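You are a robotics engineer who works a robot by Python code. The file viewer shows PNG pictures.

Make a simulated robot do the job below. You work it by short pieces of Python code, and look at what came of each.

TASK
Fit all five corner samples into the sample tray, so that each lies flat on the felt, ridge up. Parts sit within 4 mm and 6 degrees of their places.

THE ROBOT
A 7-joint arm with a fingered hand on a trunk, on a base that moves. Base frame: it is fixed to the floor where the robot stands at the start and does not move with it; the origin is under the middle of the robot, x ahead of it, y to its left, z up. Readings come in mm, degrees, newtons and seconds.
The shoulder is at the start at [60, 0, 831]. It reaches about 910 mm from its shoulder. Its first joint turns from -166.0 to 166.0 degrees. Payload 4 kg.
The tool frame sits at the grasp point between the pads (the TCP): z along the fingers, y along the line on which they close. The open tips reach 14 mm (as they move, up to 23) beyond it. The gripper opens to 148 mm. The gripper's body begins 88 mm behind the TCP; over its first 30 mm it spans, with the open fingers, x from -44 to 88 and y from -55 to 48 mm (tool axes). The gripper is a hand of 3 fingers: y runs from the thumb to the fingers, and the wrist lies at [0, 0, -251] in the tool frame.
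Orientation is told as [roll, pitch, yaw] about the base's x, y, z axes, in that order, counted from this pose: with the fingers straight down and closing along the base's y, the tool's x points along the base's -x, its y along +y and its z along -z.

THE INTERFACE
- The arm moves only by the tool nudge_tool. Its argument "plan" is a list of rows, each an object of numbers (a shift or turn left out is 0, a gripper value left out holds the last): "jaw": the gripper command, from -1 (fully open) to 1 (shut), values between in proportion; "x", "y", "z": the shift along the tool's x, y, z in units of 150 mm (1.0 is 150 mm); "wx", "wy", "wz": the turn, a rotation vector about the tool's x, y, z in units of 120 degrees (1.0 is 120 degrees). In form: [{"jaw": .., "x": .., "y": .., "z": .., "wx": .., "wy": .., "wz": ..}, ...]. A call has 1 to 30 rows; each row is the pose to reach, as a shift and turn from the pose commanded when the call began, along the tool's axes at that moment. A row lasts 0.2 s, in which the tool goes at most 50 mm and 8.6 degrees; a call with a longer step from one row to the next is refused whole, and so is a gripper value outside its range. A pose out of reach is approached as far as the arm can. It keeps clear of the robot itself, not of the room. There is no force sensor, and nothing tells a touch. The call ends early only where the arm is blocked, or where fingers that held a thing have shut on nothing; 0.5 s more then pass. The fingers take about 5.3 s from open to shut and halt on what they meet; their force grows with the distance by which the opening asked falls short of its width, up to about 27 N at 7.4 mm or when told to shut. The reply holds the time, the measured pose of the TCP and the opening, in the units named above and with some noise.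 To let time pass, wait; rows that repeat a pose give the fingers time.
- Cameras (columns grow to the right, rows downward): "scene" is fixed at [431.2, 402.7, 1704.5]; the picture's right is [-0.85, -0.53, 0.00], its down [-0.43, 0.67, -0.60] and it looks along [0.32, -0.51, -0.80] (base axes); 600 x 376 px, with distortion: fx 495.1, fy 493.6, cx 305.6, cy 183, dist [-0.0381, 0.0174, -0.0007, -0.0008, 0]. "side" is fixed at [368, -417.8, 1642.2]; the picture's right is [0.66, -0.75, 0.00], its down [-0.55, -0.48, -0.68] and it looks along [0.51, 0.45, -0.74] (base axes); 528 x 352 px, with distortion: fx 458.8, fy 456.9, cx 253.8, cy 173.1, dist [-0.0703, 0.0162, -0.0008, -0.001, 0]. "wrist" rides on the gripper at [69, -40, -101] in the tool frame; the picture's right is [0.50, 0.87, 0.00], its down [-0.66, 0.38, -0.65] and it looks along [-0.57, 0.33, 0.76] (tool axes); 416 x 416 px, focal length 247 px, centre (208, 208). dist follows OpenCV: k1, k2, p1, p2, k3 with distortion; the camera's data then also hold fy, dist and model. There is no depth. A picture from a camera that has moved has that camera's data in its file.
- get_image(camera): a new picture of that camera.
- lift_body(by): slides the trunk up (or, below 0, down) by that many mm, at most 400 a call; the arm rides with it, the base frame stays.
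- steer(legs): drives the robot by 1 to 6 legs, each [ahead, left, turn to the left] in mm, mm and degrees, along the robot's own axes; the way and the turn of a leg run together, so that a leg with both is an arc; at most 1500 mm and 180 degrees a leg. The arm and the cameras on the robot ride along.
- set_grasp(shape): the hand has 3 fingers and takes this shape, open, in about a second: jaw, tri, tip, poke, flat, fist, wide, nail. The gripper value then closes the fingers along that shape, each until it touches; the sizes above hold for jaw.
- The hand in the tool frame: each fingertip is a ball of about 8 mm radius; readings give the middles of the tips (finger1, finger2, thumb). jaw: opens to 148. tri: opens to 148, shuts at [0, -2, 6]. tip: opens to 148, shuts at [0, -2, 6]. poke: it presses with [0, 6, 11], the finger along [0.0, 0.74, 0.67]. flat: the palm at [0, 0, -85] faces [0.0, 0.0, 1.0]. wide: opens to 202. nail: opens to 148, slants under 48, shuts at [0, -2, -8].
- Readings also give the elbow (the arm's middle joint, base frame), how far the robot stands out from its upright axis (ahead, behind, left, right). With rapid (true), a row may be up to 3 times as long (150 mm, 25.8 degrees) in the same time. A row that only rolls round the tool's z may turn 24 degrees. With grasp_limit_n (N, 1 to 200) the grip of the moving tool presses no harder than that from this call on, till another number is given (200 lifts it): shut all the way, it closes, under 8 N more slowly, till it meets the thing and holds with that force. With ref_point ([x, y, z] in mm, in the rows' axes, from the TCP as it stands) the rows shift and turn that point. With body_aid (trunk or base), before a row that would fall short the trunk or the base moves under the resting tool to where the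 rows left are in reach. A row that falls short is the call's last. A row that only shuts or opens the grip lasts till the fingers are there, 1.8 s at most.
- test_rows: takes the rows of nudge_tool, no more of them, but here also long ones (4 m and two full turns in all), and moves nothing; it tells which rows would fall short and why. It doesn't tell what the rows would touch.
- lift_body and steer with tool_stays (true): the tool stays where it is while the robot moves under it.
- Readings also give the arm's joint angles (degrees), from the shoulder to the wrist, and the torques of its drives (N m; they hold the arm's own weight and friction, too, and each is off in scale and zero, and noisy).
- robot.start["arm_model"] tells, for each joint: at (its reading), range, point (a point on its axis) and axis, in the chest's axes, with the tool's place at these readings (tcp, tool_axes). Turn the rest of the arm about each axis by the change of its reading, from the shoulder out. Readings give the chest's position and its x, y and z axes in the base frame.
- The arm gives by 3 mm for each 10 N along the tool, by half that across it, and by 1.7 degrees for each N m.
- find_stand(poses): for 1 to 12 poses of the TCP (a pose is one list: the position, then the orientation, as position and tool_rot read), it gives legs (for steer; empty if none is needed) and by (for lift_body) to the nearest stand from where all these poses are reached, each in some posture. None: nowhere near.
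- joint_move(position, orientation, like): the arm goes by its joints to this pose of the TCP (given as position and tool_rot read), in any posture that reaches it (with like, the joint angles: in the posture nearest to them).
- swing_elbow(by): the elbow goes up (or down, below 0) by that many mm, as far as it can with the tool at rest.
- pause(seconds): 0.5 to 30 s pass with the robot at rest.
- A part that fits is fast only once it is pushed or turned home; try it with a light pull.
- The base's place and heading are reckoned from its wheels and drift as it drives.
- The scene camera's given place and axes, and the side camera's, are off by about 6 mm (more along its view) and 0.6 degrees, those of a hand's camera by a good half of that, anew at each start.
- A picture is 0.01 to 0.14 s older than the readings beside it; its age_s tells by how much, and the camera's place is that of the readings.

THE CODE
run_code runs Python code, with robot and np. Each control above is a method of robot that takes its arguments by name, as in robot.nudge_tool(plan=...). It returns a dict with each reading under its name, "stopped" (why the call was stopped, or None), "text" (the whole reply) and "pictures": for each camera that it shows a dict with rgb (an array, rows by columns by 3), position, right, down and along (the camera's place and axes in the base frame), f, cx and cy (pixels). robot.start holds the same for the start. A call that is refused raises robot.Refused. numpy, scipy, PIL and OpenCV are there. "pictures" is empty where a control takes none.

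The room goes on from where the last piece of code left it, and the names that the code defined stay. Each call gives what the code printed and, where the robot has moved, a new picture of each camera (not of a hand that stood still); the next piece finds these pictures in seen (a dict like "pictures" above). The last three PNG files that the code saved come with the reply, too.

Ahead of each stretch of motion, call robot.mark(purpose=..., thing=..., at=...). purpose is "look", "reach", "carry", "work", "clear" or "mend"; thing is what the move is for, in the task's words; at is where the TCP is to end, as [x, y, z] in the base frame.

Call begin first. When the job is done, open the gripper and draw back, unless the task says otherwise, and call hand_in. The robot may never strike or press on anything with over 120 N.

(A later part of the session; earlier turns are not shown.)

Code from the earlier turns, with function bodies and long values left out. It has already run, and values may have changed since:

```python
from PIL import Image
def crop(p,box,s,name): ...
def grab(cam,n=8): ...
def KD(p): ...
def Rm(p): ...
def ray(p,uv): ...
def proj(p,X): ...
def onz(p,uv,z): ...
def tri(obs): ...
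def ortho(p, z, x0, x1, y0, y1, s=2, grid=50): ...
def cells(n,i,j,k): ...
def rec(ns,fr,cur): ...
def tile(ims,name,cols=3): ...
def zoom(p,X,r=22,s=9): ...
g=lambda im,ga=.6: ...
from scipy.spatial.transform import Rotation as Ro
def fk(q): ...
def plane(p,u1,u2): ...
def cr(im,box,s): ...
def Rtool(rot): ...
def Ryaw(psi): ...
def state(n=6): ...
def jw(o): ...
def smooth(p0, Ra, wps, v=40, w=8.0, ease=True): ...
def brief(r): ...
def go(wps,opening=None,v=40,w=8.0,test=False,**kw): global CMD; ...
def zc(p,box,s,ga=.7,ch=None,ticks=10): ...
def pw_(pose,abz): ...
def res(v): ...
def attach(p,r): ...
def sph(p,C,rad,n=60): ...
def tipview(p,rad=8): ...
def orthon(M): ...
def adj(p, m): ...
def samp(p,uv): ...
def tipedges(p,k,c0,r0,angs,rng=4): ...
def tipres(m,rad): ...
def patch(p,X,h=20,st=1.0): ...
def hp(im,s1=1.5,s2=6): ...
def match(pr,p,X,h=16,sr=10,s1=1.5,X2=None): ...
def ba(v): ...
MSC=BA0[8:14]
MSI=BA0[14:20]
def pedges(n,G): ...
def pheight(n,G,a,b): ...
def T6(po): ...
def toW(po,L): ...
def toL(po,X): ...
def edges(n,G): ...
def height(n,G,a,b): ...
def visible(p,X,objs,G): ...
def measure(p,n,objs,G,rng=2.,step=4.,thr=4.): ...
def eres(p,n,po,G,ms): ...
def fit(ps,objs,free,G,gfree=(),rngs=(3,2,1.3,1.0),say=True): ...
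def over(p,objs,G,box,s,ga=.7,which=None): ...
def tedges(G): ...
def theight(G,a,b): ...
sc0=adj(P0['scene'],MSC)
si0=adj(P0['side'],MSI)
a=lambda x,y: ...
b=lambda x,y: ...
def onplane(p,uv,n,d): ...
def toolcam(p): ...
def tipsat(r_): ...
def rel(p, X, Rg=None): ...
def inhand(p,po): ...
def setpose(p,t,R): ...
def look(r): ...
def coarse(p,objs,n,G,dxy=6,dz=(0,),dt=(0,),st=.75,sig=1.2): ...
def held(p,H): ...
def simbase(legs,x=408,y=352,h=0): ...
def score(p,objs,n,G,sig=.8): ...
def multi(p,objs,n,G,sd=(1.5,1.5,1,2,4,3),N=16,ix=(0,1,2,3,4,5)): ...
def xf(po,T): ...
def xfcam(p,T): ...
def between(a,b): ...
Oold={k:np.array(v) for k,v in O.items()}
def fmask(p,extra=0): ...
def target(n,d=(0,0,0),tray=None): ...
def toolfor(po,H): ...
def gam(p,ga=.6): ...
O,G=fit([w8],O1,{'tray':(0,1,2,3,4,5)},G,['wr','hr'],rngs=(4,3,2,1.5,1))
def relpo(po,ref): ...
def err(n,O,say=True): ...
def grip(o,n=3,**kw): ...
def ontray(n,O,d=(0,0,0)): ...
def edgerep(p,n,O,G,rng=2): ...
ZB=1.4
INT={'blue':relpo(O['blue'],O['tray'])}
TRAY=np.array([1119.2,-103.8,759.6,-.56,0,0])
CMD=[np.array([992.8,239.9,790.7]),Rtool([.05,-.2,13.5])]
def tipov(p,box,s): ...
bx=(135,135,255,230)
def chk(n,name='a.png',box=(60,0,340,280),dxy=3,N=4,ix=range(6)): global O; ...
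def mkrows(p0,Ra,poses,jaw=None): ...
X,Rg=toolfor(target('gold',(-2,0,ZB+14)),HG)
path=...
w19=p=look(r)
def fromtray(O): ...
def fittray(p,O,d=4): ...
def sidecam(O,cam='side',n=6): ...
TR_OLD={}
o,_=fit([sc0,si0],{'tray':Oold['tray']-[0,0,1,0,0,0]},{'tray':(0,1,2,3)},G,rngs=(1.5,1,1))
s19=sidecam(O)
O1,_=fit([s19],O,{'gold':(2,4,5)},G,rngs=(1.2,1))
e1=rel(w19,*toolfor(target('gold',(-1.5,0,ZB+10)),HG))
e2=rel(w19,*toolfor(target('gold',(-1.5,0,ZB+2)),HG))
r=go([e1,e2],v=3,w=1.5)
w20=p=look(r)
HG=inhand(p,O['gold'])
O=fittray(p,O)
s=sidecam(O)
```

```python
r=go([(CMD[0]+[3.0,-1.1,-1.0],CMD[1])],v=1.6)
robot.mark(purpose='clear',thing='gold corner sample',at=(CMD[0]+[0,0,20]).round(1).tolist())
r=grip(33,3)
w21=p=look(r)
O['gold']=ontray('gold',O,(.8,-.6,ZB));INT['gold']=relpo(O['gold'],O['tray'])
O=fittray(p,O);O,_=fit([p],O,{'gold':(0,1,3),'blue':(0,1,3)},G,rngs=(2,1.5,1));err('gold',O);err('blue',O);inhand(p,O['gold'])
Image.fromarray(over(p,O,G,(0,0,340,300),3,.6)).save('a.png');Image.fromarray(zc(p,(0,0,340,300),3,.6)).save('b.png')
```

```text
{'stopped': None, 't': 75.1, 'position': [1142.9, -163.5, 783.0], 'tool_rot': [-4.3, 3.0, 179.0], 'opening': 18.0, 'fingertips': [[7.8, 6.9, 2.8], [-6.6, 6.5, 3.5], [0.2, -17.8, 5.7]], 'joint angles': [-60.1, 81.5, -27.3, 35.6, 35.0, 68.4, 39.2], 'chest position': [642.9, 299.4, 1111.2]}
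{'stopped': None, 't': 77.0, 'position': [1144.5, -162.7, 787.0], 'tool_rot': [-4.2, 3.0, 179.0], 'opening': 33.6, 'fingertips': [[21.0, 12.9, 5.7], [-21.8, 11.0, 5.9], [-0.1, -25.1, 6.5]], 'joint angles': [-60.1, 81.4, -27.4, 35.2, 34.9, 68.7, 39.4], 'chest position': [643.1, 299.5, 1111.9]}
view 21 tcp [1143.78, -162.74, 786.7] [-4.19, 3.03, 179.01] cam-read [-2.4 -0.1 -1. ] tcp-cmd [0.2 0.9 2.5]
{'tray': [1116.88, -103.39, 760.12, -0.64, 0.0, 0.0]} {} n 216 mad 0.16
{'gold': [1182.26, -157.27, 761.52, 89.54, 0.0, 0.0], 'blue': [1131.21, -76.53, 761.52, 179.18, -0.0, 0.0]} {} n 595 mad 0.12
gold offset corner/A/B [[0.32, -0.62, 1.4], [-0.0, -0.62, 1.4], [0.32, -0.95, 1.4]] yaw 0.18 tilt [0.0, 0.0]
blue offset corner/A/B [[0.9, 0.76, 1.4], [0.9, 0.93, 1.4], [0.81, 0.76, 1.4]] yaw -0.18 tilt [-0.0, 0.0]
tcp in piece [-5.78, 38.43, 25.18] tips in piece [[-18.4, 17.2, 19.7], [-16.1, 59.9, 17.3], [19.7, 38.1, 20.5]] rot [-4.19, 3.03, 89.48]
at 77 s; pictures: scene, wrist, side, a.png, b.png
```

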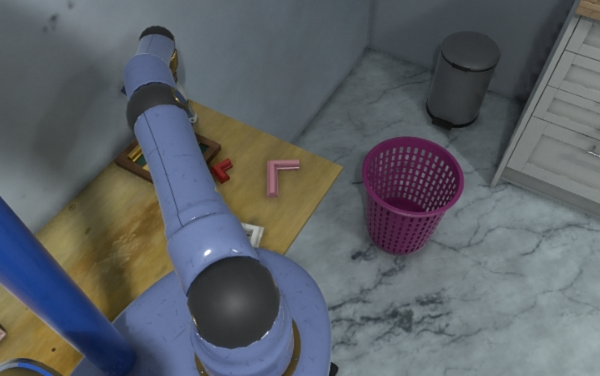

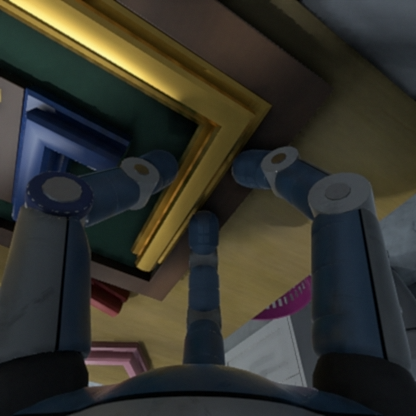

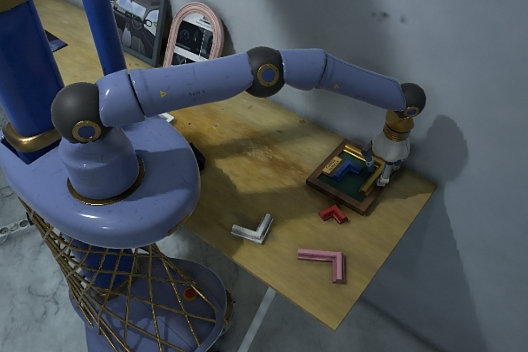

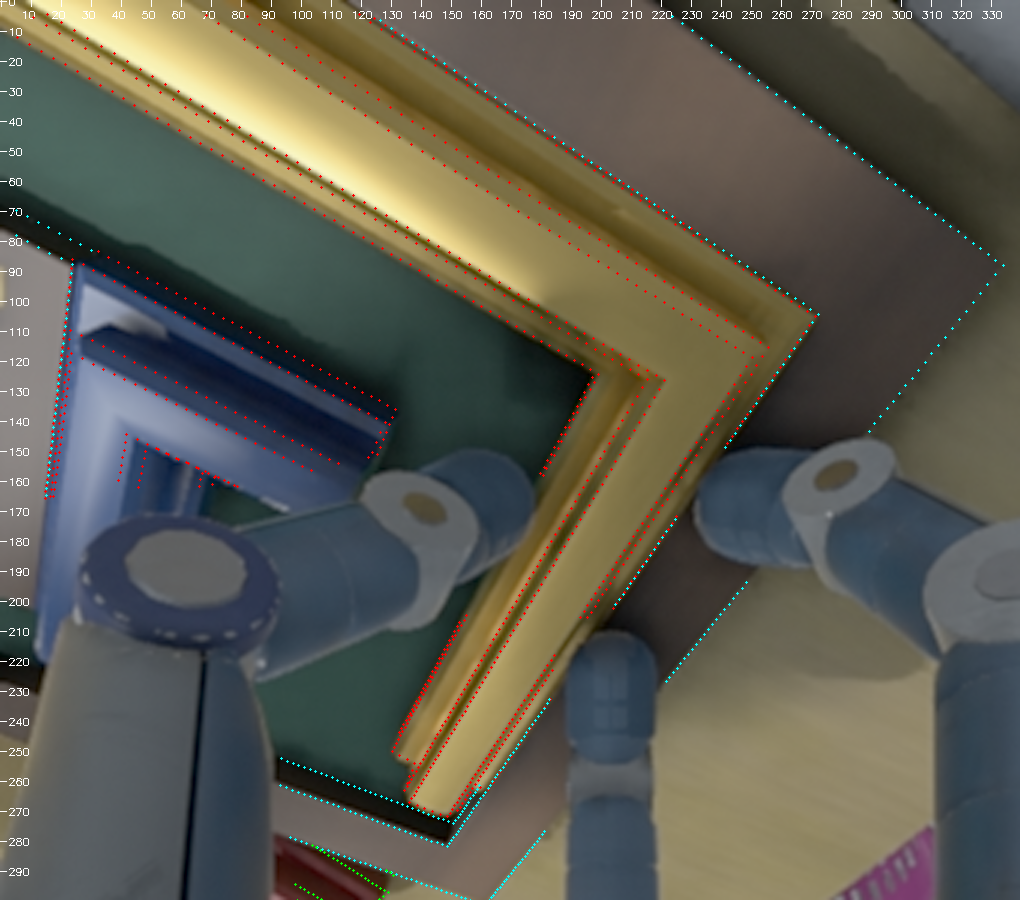

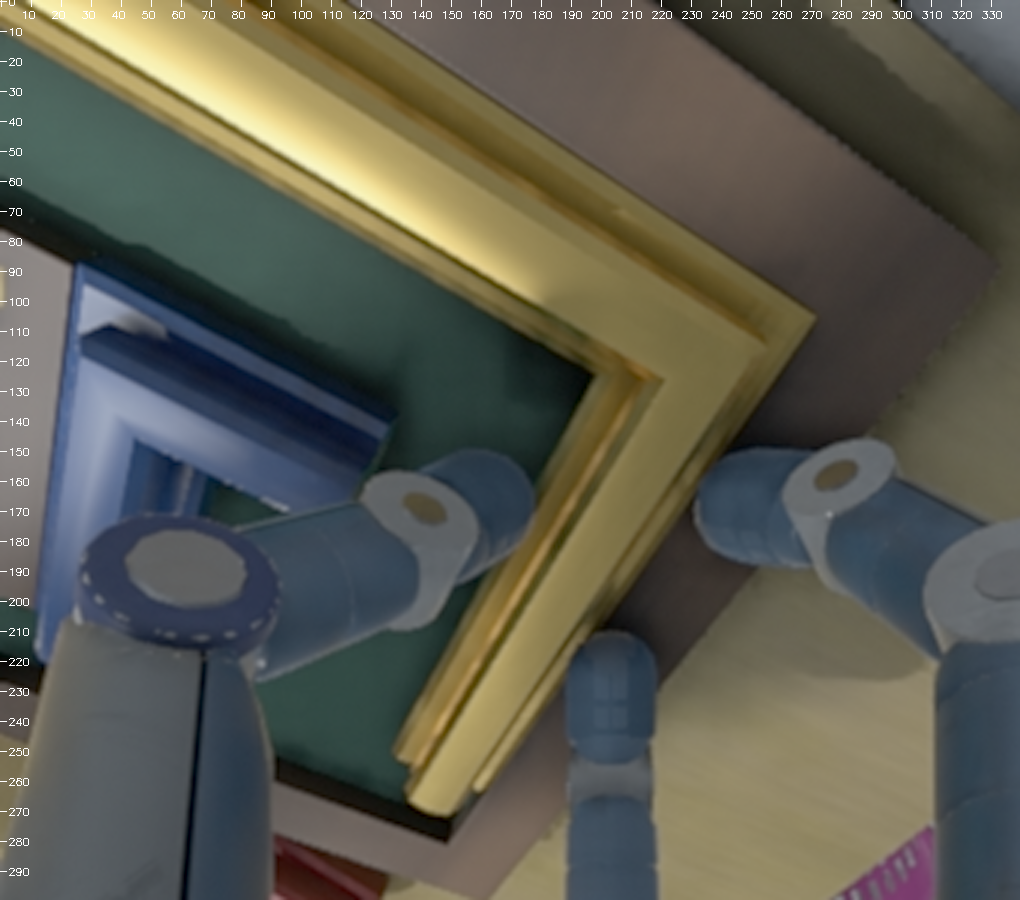

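```python
INT['gold']=relpo(O['gold'],O['tray']);INT['blue']=(INT['blue']+relpo(O['blue'],O['tray']))/2;print(INT)
O['pink'][2]=749.3
psi=O['pink'][3]-180;gp=toW(O['pink'],[[28,-6,21.8]])[0];print(gp,psi)
robot.mark(purpose='reach',thing='pink corner sample',at=gp.round(1).tolist())
r=go([(CMD[0]+[0,0,24],CMD[1]),([1100,-165,825],Ryaw(-170)),(gp+[15,0,45],Ryaw(psi-8)),(gp+[0,0,20],Ryaw(psi))],v=25,w=8.3)
w22=p=look(r)
O=coarse(p,O,'pink',G,8,(-1.5,0,1.5),(-2,0,2),1);O,_=fit([p],O,{'pink':(0,1,2,3)},G);inhand(p,O['pink'])
Image.fromarray(over(p,O,G,(0,0,416,340),3,which=['pink'])).save('a.png')
Image.fromarray(zc(w21,(0,50,150,180),7,.45)).save('b.png')
```

```text
{'blue': array([ 13.8,  26.8,   1.4, 179.7,  -0. ,   0. ]), 'gold': array([ 66. , -53.1,   1.4,  90.2,   0. ,   0. ])}
[ 870.6 -174.1  771.1] -58.2812210489015
{'stopped': None, 't': 81.1, 'position': [869.1, -173.5, 790.5], 'tool_rot': [0.2, 0.1, -58.1], 'opening': 31.9, 'fingertips': [[21.7, 12.1, 5.4], [-22.3, 12.7, 6.2], [-0.1, -25.1, 6.5]], 'joint angles': [-33.8, 49.5, -2.4, 100.5, 3.8, 30.2, -95.6], 'chest position': [643.3, 299.0, 1111.4]}
view 22 tcp [869.48, -173.34, 790.45] [0.13, 0.09, -58.12] cam-read [ 1.3  0.5 -0.2] tcp-cmd [-1.2  0.8 -0.7]
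{'pink': [879.29, -201.51, 748.89, 121.99, 0.0, 0.0]} {} n 256 mad 0.07
tcp in piece [29.09, -6.6, 41.56] tips in piece [[50.8, -18.8, 36.2], [6.8, -19.3, 35.4], [29.1, 18.5, 35.0]] rot [0.13, 0.09, 179.89]
at 81 s; pictures: scene, wrist, side, a.png, b.png
```

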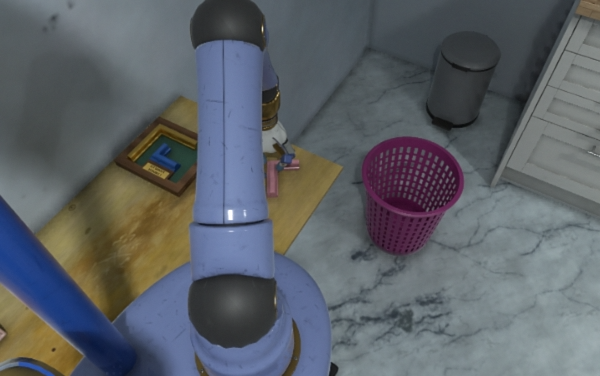

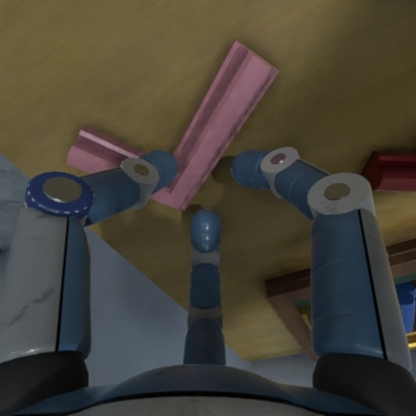

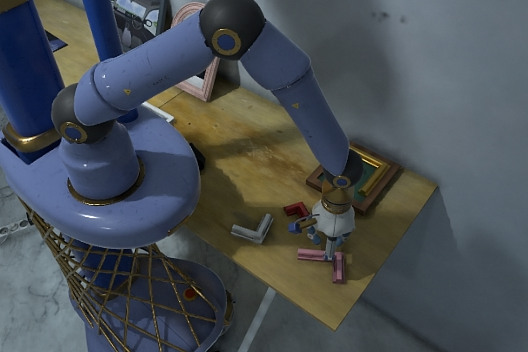

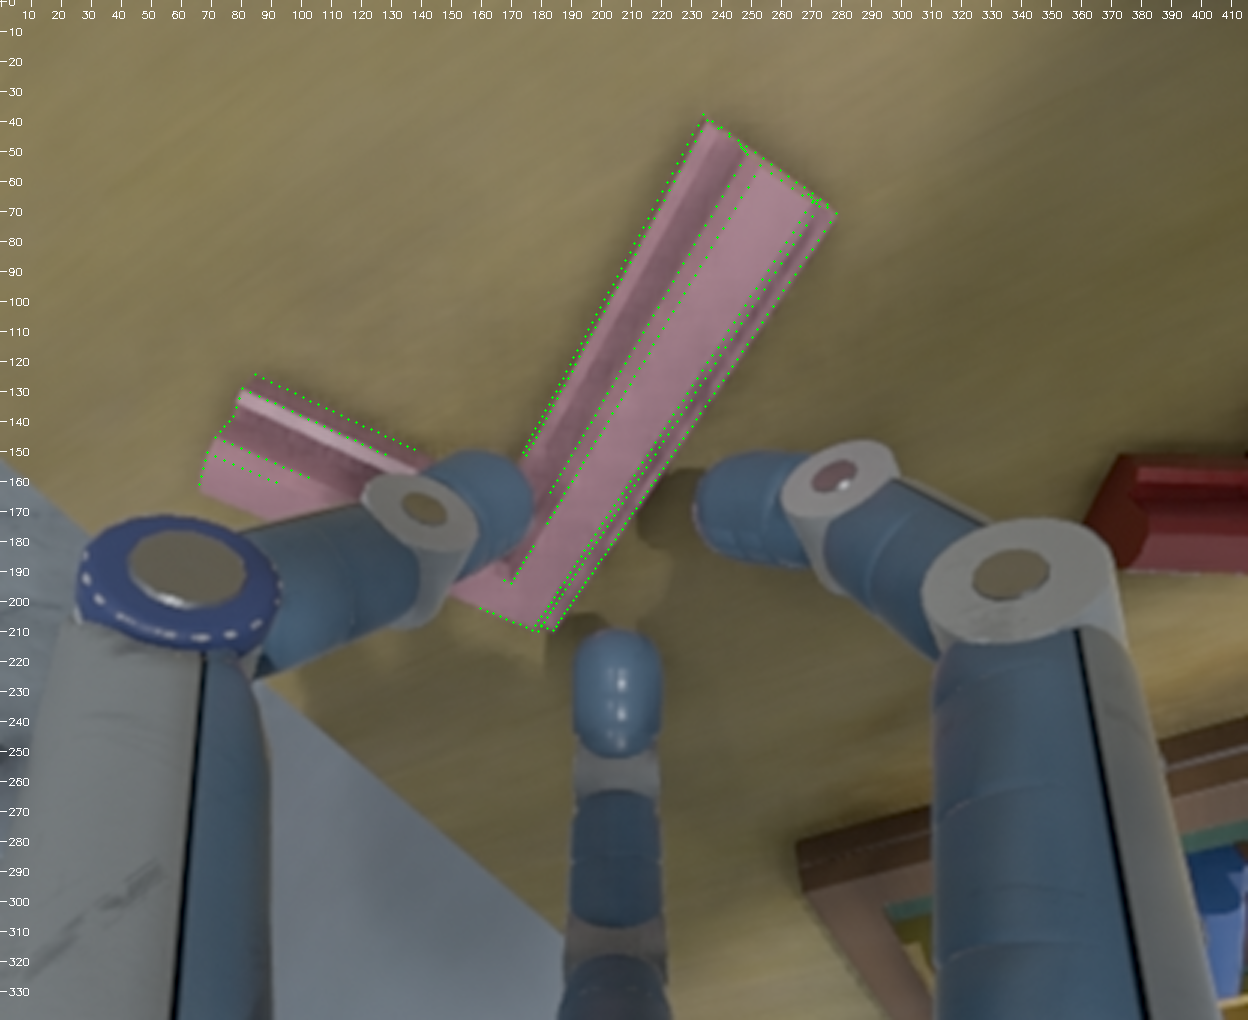

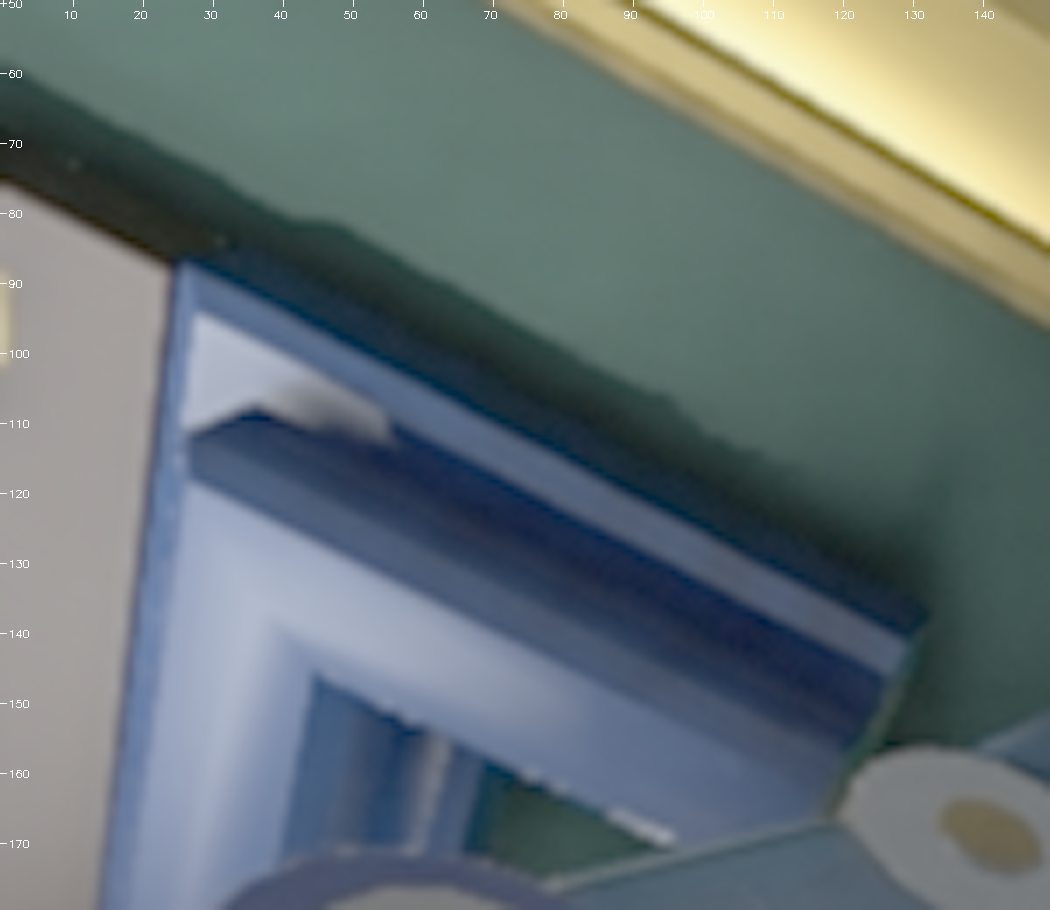

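```python
gp=toW(O['pink'],[[27,-6.5,22.0]])[0]
r=go([rel(w22,gp)],v=8)
r=grip(0,5,grasp_limit_n=7.5)
w23,HP=chk('pink',dxy=6,ix=range(4))
```

```text
{'stopped': None, 't': 82.2, 'position': [869.7, -175.6, 771.4], 'tool_rot': [0.2, 0.2, -58.2], 'opening': 31.9, 'fingertips': [[21.7, 12.1, 5.4], [-22.3, 12.7, 6.2], [-0.1, -25.1, 6.5]], 'joint angles': [-34.5, 52.4, -3.5, 99.0, 5.8, 29.0, -97.3], 'chest position': [642.0, 299.7, 1112.6]}
{'stopped': None, 't': 84.2, 'position': [870.2, -175.1, 772.3], 'tool_rot': [0.1, 0.1, -58.2], 'opening': 20.0, 'fingertips': [[9.6, 5.8, 2.1], [-8.2, 10.4, 5.6], [0.0, -19.1, 5.8]], 'joint angles': [-34.5, 52.3, -3.5, 99.1, 5.8, 28.9, -97.2], 'chest position': [642.1, 299.9, 1112.6]}
view 23 tcp [870.19, -175.45, 772.14] [0.03, 0.13, -58.23] cam-read [-0.  -1.2 -0.5] tcp-cmd [-1.5  0.5  0.6]
pink 0.929 [877.74, -201.55, 748.87, 120.59, 0.0, 0.0]
pink 0.929 [877.74, -201.55, 748.87, 120.59, 0.0, 0.0]
pink 0.929 [877.74, -201.55, 748.87, 120.59, 0.0, 0.0]
tcp in piece [26.31, -6.77, 23.27] tips in piece [[36.0, -12.4, 21.2], [18.3, -17.3, 17.7], [25.9, 12.3, 17.5]] rot [0.03, 0.13, -178.82]
at 84 s; pictures: scene, wrist, side, a.png
```

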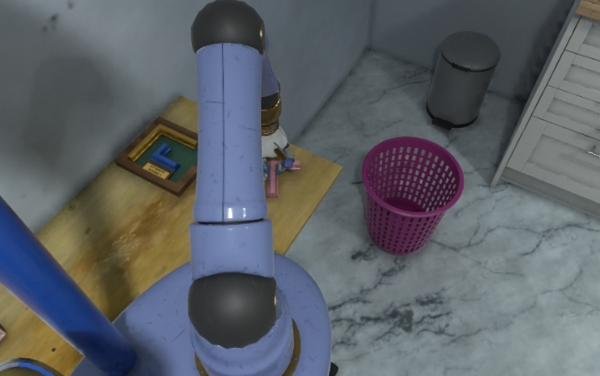

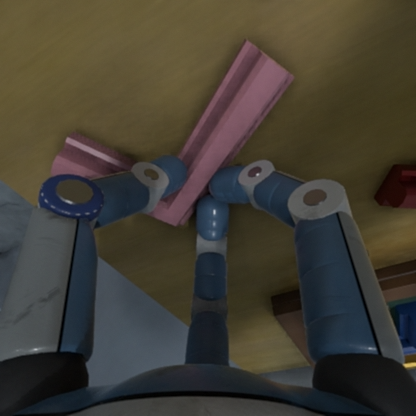

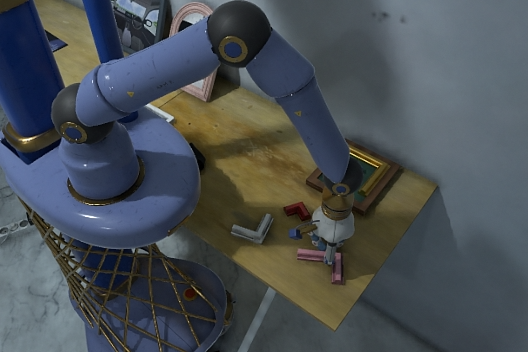

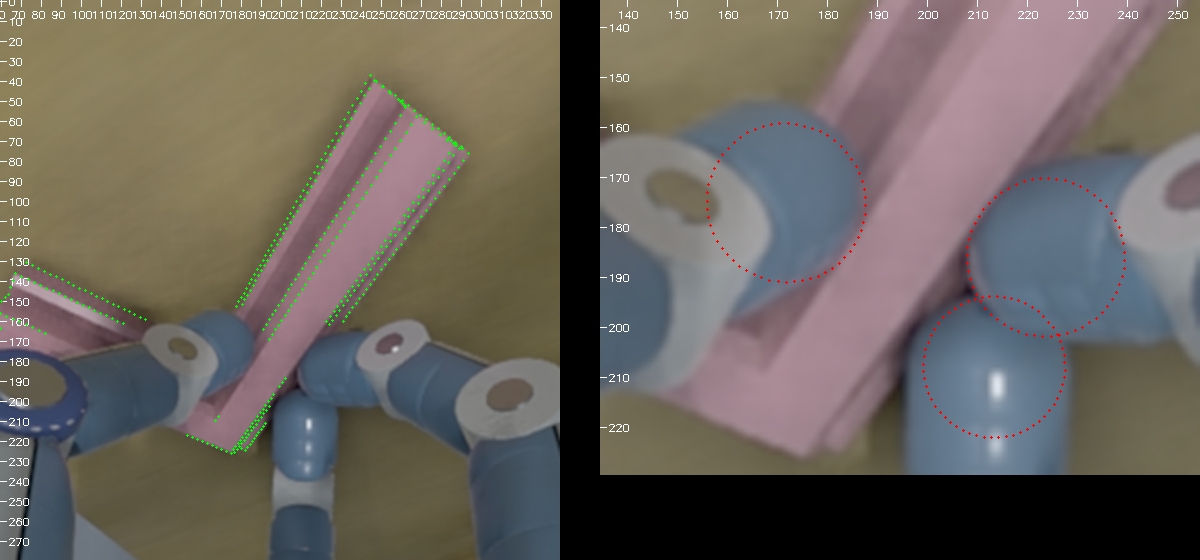

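```python
def rows_go(poses,opening=None,**kw):
    global CMD
    r=robot.nudge_tool(plan=mkrows(CMD[0],CMD[1],poses,None if opening is None else jw(opening)),**kw);CMD=[np.array(poses[-1][0],float),poses[-1][1]];brief(r)
    if r['stopped']:print('!!',r['text'])
    return r
O['tray']=TRAY.copy()
robot.mark(purpose='carry',thing='pink corner sample',at=toolfor(target('pink',(0,0,ZB+6)),HP)[0].round(1).tolist())
r=rows_go([(CMD[0]+[0,0,z],CMD[1]) for z in(.7,1.4,2.2,3.5,6,9,12)])
w24=p=look(r)
O['pink']=held(p,HP);O=coarse(p,O,'pink',G,4,(-2,0),(-2,0,2),1);O=multi(p,O,'pink',G,sd=(1,1,1,1,3,3),N=10);HP=inhand(p,O['pink'])
tile([over(p,O,G,(30,0,330,280),2,which=['pink']),tipov(p,bx,5)],'a.png',2)
```

```text
{'stopped': None, 't': 85.9, 'position': [871.5, -175.1, 782.6], 'tool_rot': [0.2, 0.1, -58.2], 'opening': 18.1, 'fingertips': [[7.5, 6.2, 3.4], [-6.2, 6.1, 2.7], [0.3, -17.4, 5.4]], 'joint angles': [-34.7, 50.9, -3.5, 99.3, 5.5, 30.0, -96.9], 'chest position': [642.1, 299.8, 1112.6]}
view 24 tcp [871.47, -175.53, 782.11] [0.11, 0.11, -58.25] cam-read [-0.1 -1.4 -1.6] tcp-cmd [-0.2  0.4 -1.4]
pink 0.918 [877.84, -201.42, 754.95, 123.25, 14.97, -1.47]
pink 0.704 [878.58, -201.72, 755.69, 122.82, 4.09, 0.97]
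pink 0.682 [881.19, -200.1, 754.38, 122.78, 4.92, 1.41]
tcp in piece [25.83, -1.72, 27.9] tips in piece [[33.1, -8.8, 26.1], [19.4, -8.1, 27.0], [26.5, 13.7, 18.1]] rot [15.12, -0.93, 178.2]
at 86 s; pictures: scene, wrist, side, a.png
```

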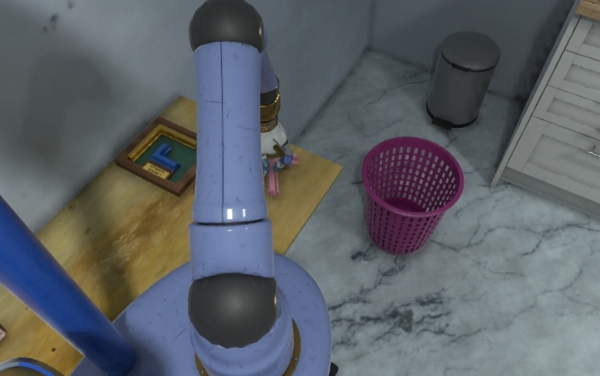

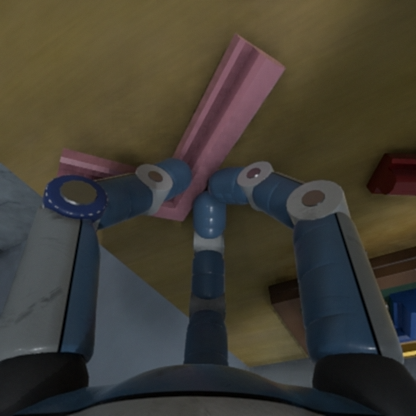

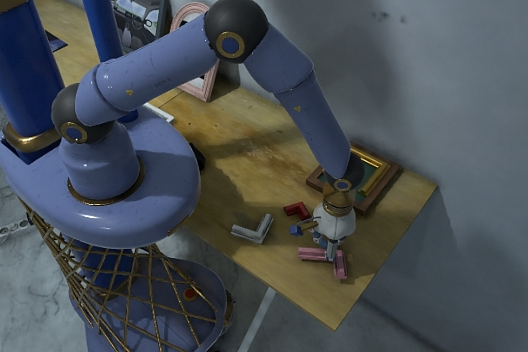

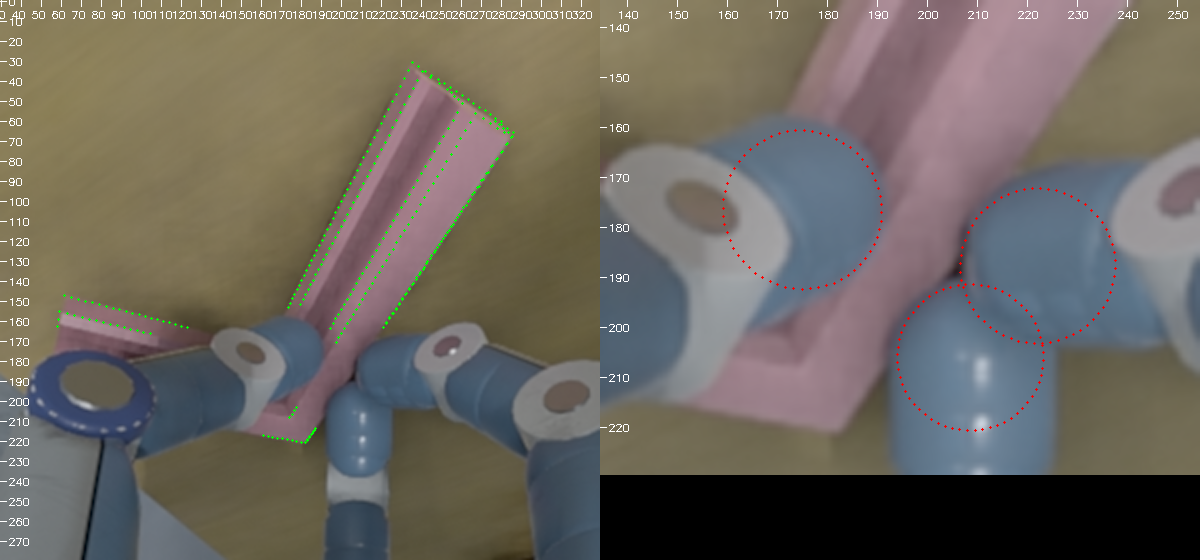

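```python
robot.mark(purpose='mend',thing='pink corner sample',at=gp.round(1).tolist())
r=rows_go([(CMD[0]+[0,0,z],CMD[1]) for z in(-3,-6,-8)])
r=grip(25,2)
O['pink']=np.array([878,-201.5,749,122.5,0,0])
w25,HP=chk('pink',dxy=5,ix=range(4))
```

```text
{'stopped': None, 't': 86.7, 'position': [870.2, -177.3, 777.8], 'tool_rot': [0.1, 0.0, -58.2], 'opening': 17.0, 'fingertips': [[7.5, 6.2, 3.4], [-5.5, 5.5, 3.6], [0.3, -16.2, 5.2]], 'joint angles': [-34.6, 51.6, -3.4, 99.2, 5.4, 29.5, -96.8], 'chest position': [641.8, 300.0, 1112.8]}
{'stopped': None, 't': 87.8, 'position': [872.1, -174.9, 774.5], 'tool_rot': [0.2, 0.2, -58.2], 'opening': 26.0, 'fingertips': [[11.7, 9.5, 2.6], [-9.5, 8.0, 3.7], [-0.1, -19.9, 4.8]], 'joint angles': [-34.6, 52.0, -3.3, 99.2, 5.5, 29.2, -96.8], 'chest position': [642.1, 299.8, 1112.5]}
view 25 tcp [872.19, -175.43, 774.72] [0.15, 0.16, -58.25] cam-read [ 0.3 -1.8  0.7] tcp-cmd [ 0.5  0.5 -0.8]
pink 0.937 [881.39, -201.06, 749.02, 121.15, 0.0, 0.0]
pink 0.937 [881.39, -201.06, 749.02, 121.15, 0.0, 0.0]
pink 0.937 [881.39, -201.06, 749.02, 121.15, 0.0, 0.0]
tcp in piece [26.69, -5.39, 25.7] tips in piece [[38.5, -14.8, 23.2], [17.3, -13.5, 22.0], [26.4, 14.5, 20.8]] rot [0.15, 0.16, -179.4]
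at 88 s; pictures: scene, wrist, side, a.png
```

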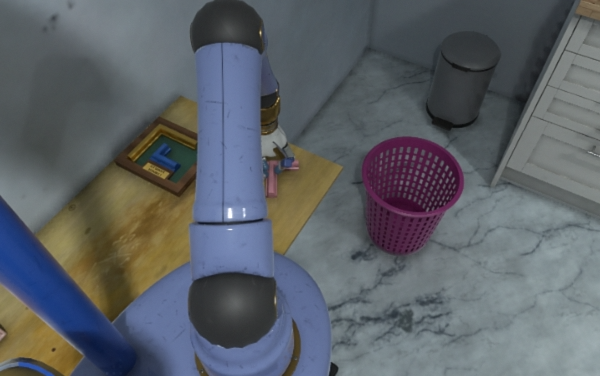

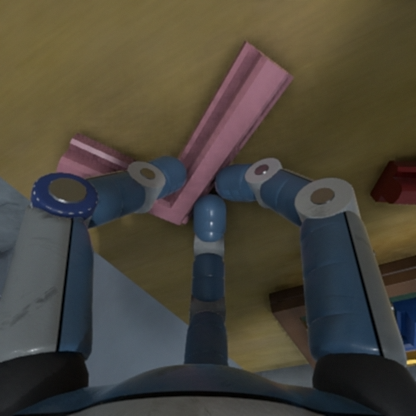

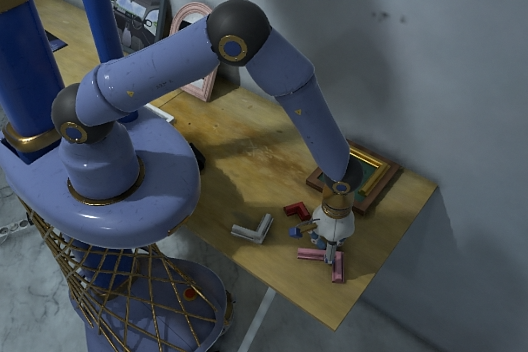

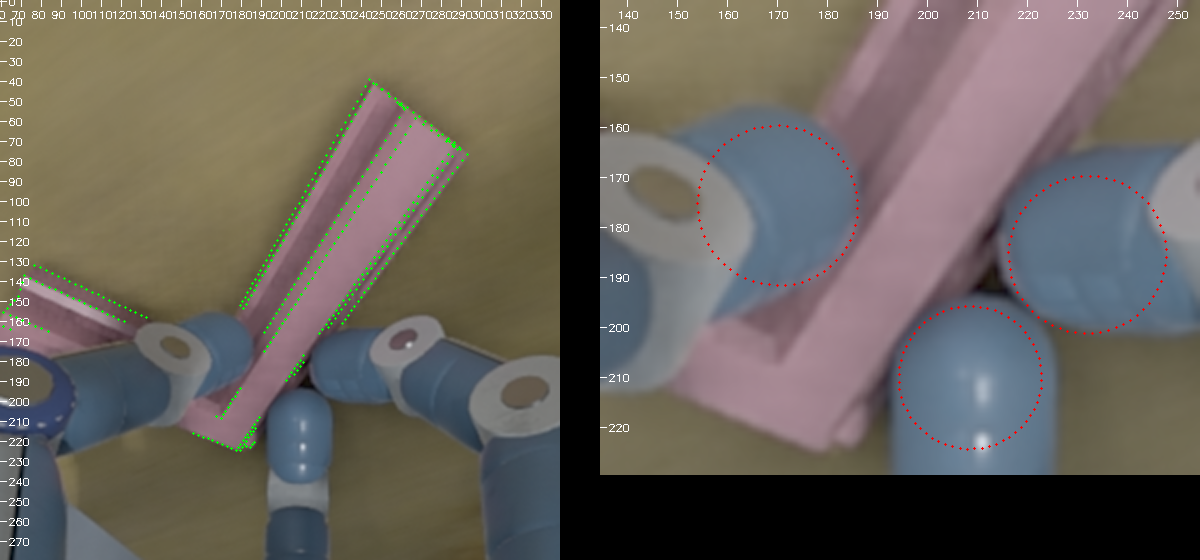

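```python
ty=CMD[1][:,1]
r=rows_go([(CMD[0]+[0,0,z]-ty*s,CMD[1]) for z,s in((-1,.3),(-2.5,.8),(-4,1.),(-5,1.))])
w26,HP=chk('pink',dxy=3,ix=range(4))
```

```text
{'stopped': None, 't': 89.0, 'position': [870.6, -177.1, 771.2], 'tool_rot': [0.2, 0.0, -58.2], 'opening': 26.0, 'fingertips': [[11.7, 9.5, 2.6], [-8.2, 8.4, 2.7], [-0.1, -19.9, 4.8]], 'joint angles': [-34.3, 52.5, -3.2, 98.9, 5.4, 28.9, -96.9], 'chest position': [642.1, 300.0, 1112.6]}
view 26 tcp [870.65, -177.11, 771.26] [0.11, 0.08, -58.23] cam-read [ 0.2 -0.   0.2] tcp-cmd [-0.2 -0.6  0.7]
pink 0.943 [879.47, -201.94, 748.79, 120.9, 0.0, 0.0]
pink 0.943 [879.47, -201.94, 748.79, 120.9, 0.0, 0.0]
pink 0.943 [879.47, -201.94, 748.79, 120.9, 0.0, 0.0]
tcp in piece [25.84, -5.18, 22.47] tips in piece [[37.7, -14.5, 19.9], [17.8, -13.7, 19.8], [25.4, 14.7, 17.6]] rot [0.11, 0.08, -179.13]
at 89 s; pictures: scene, wrist, side, a.png
```

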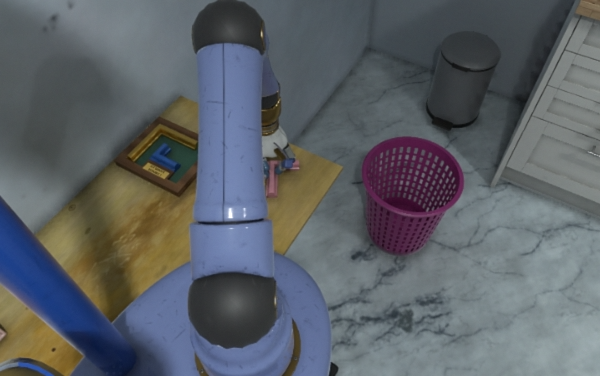

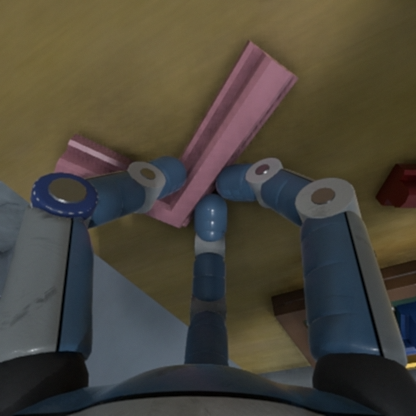

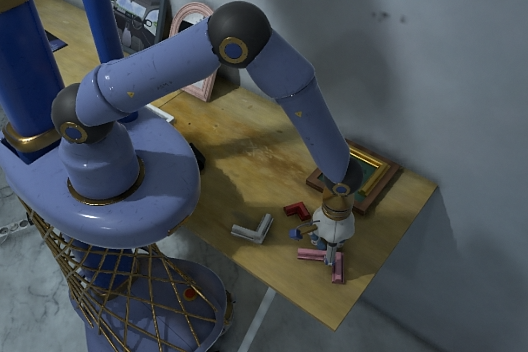

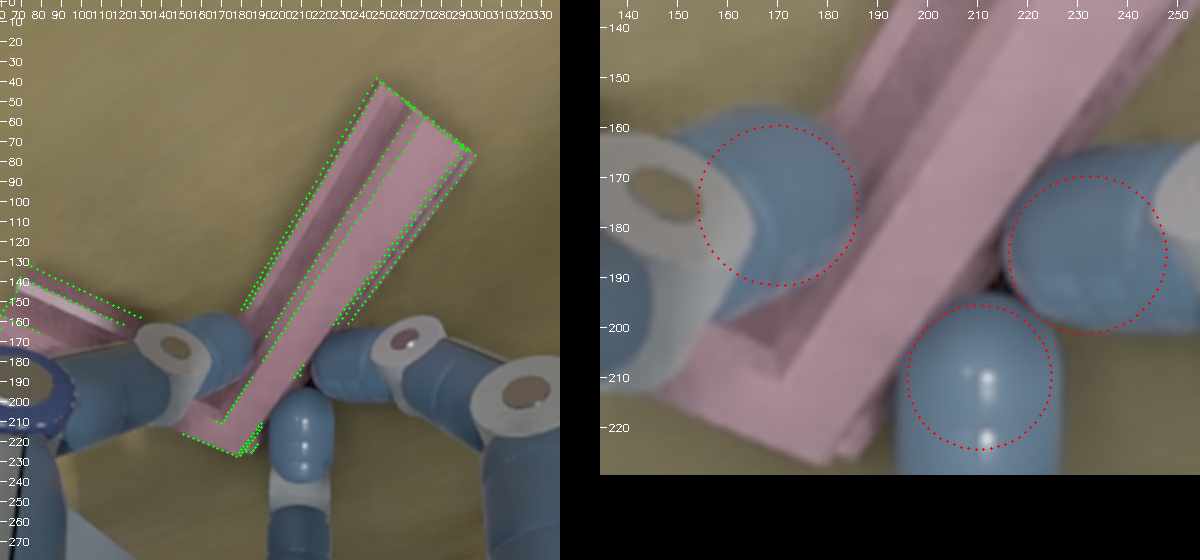

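```python
Rx=lambda a:Ro.from_euler('x',a,degrees=True).as_matrix()
r=rows_go([(CMD[0]+[0,0,-.8],CMD[1]@Rx(1.7)),(CMD[0]+[0,0,-2.0],CMD[1]@Rx(3))])
r=grip(0,4,grasp_limit_n=5)
w27,HP=chk('pink',dxy=3,ix=range(4),name='b.png')
robot.mark(purpose='carry',thing='pink corner sample',at=toolfor(target('pink',(0,0,ZB+6)),HP)[0].round(1).tolist())
r=rows_go([(CMD[0]+[0,0,z],CMD[1]) for z in(1,2,3.5,6,9)])
w28=p=look(r)
O['pink']=held(p,HP);O=multi(p,O,'pink',G,sd=(1,1,1,1,5,3),N=12);HP=inhand(p,O['pink'])
tile([over(p,O,G,(30,0,330,280),2,which=['pink']),tipov(p,bx,5)],'a.png',2)
```

```text
{'stopped': None, 't': 89.9, 'position': [871.3, -177.5, 770.8], 'tool_rot': [-2.9, -0.3, -58.2], 'opening': 24.3, 'fingertips': [[11.7, 9.5, 2.6], [-7.2, 8.4, 3.1], [-0.1, -21.3, 5.2]], 'joint angles': [-38.3, 52.6, -6.2, 99.2, 4.2, 28.2, -93.8], 'chest position': [642.0, 300.1, 1112.6]}
{'stopped': None, 't': 92.2, 'position': [870.9, -175.0, 771.7], 'tool_rot': [-2.9, -0.2, -58.2], 'opening': 15.4, 'fingertips': [[6.2, 3.7, 4.7], [-7.3, 4.5, 4.6], [0.1, -21.3, 6.2]], 'joint angles': [-38.3, 52.3, -6.2, 99.3, 4.2, 28.4, -93.8], 'chest position': [642.8, 299.8, 1111.2]}
view 27 tcp [871.14, -175.27, 771.89] [-2.9, -0.16, -58.22] cam-read [ 0.8 -0.9  0.6] tcp-cmd [0.3 1.2 3.4]
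pink 0.928 [878.32, -203.06, 747.96, 121.08, 0.0, 0.0]
pink 0.928 [878.32, -203.06, 747.96, 121.08, 0.0, 0.0]
pink 0.928 [878.32, -203.06, 747.96, 121.08, 0.0, 0.0]
tcp in piece [27.51, -8.2, 23.93] tips in piece [[33.7, -11.6, 19.0], [20.2, -12.5, 19.1], [27.3, 13.4, 18.8]] rot [-2.9, -0.16, -179.31]
{'stopped': None, 't': 93.7, 'position': [870.8, -175.3, 777.5], 'tool_rot': [-3.1, -0.2, -58.3], 'opening': 14.1, 'fingertips': [[6.2, 3.7, 4.7], [-7.3, 4.5, 4.6], [0.1, -21.3, 6.2]], 'joint angles': [-38.4, 51.5, -6.3, 99.8, 3.9, 28.9, -93.6], 'chest position': [643.0, 299.2, 1110.8]}
view 28 tcp [870.41, -175.55, 777.47] [-3.09, -0.11, -58.3] cam-read [-1.3 -0.8 -0.1] tcp-cmd [-0.4  0.9 -0.1]
pink 0.972 [877.97, -203.51, 752.96, 121.8, -0.77, -0.24]
pink 0.972 [877.97, -203.51, 752.96, 121.8, -0.77, -0.24]
pink 0.972 [877.97, -203.51, 752.96, 121.8, -0.77, -0.24]
tcp in piece [27.85, -8.63, 24.28] tips in piece [[34.0, -12.0, 19.3], [20.5, -12.8, 19.4], [28.0, 13.0, 19.5]] rot [-3.85, -0.35, 179.9]
at 94 s; pictures: scene, wrist, side, b.png, a.png
```

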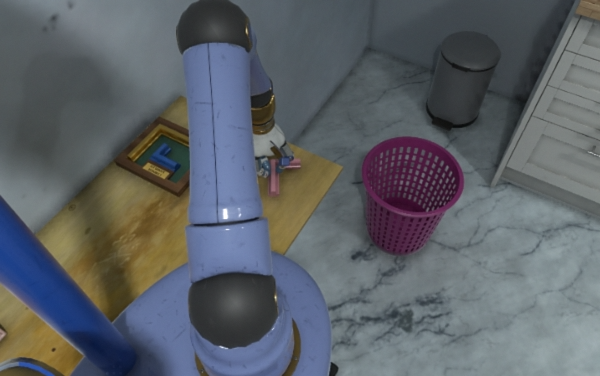

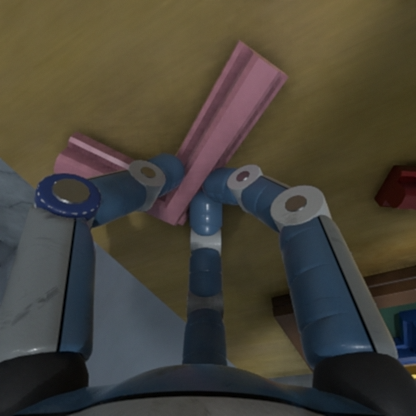

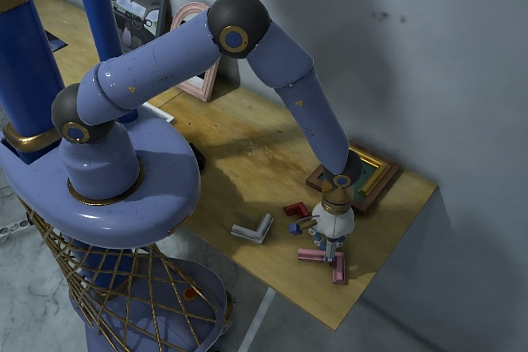

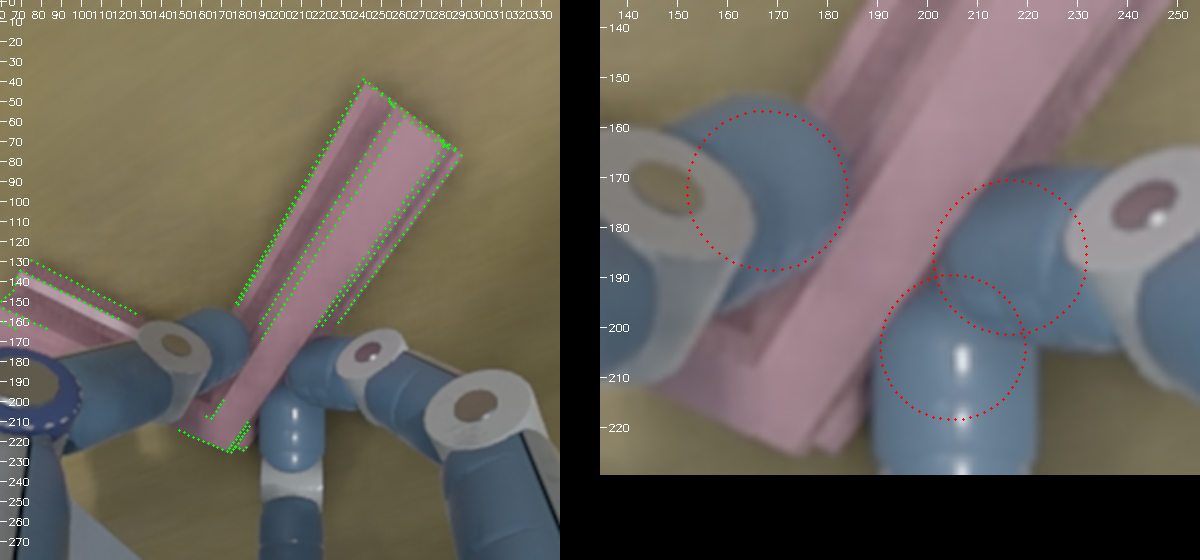

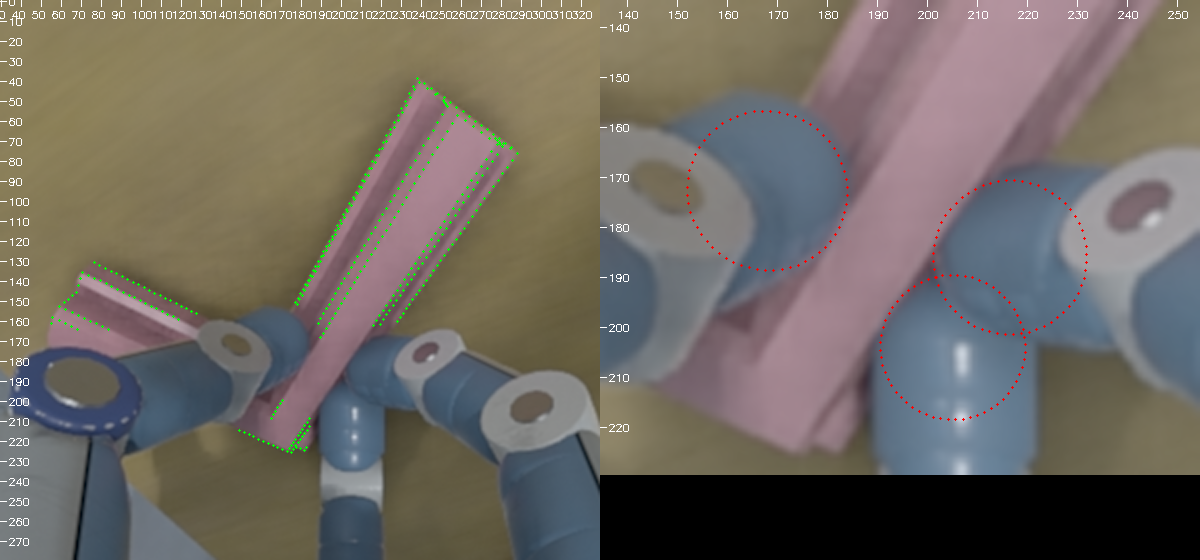

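```python
O['tray']=TRAY+[-1.5,-1,0,0,0,0]
X,Rg=toolfor(target('pink',(.5,0,ZB+15)),HP);print(X)
path=[(CMD[0]+[3,1,25],CMD[1]),(CMD[0]+[40,10,45],Ro.from_euler('z',-4,degrees=True).as_matrix()@CMD[1]),(X+[-22,-5,22],Rg),(X+[0,0,12],Rg),(X,Rg)]
r=go(path,v=20)
w29=p=look(r)
O['pink']=held(p,HP);O=fromtray(O);O=multi(p,O,'pink',G,sd=(1,1,1,1,3,2),N=8);HP=inhand(p,O['pink'])
O=fittray(p,O);O,_=fit([p],O,{'gold':(0,1,3),'blue':(0,1,3)},G,rngs=(2,1.5,1))
for n in('gold','blue','pink'):err(n,O)
Image.fromarray(over(p,O,G,(0,0,416,340),3,.6)).save('a.png')
```

```text
[1166.2 -103.7  800.3]
{'stopped': None, 't': 98.1, 'position': [1165.6, -102.8, 799.0], 'tool_rot': [-3.9, -0.5, -90.5], 'opening': 14.1, 'fingertips': [[6.2, 3.7, 4.7], [-7.3, 4.5, 4.6], [0.1, -21.3, 6.2]], 'joint angles': [-65.3, 76.3, -13.5, 40.3, 11.6, 67.4, -35.6], 'chest position': [643.0, 299.2, 1111.2]}
view 29 tcp [1165.66, -103.06, 799.14] [-3.93, -0.45, -90.46] cam-read [ 0.2 -0.9  0.5] tcp-cmd [-0.6  0.6 -1.1]
pink 1.165 [1157.15, -130.76, 774.43, 89.9, -0.68, -1.27]
pink 1.165 [1157.18, -130.75, 774.4, 89.94, -0.73, -1.39]
pink 1.165 [1157.18, -130.75, 774.4, 89.94, -0.73, -1.39]
tcp in piece [28.26, -8.74, 23.99] tips in piece [[34.3, -12.1, 18.8], [20.8, -12.8, 19.3], [28.4, 13.0, 19.5]] rot [-4.6, -1.72, 179.67]
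{'tray': [1118.77, -105.84, 758.15, -0.76, 0.0, 0.0]} {} n 131 mad 0.12
{'gold': [1183.33, -159.78, 759.55, 89.18, 0.0, 0.0], 'blue': [1132.27, -78.95, 759.55, 178.86, -0.0, 0.0]} {} n 335 mad 0.1
gold offset corner/A/B [[-0.38, -0.56, 1.4], [-0.27, -0.56, 1.4], [-0.38, -0.45, 1.4]] yaw -0.06 tilt [0.0, 0.0]
blue offset corner/A/B [[0.02, 0.81, 1.4], [0.02, 1.15, 1.4], [-0.15, 0.81, 1.4]] yaw -0.38 tilt [-0.0, 0.0]
pink offset corner/A/B [[-0.68, 1.85, 16.28], [-1.58, 1.82, 18.02], [-0.67, 1.26, 15.66]] yaw 0.66 tilt [-0.68, -1.27]
at 98 s; pictures: scene, wrist, side, a.png
```

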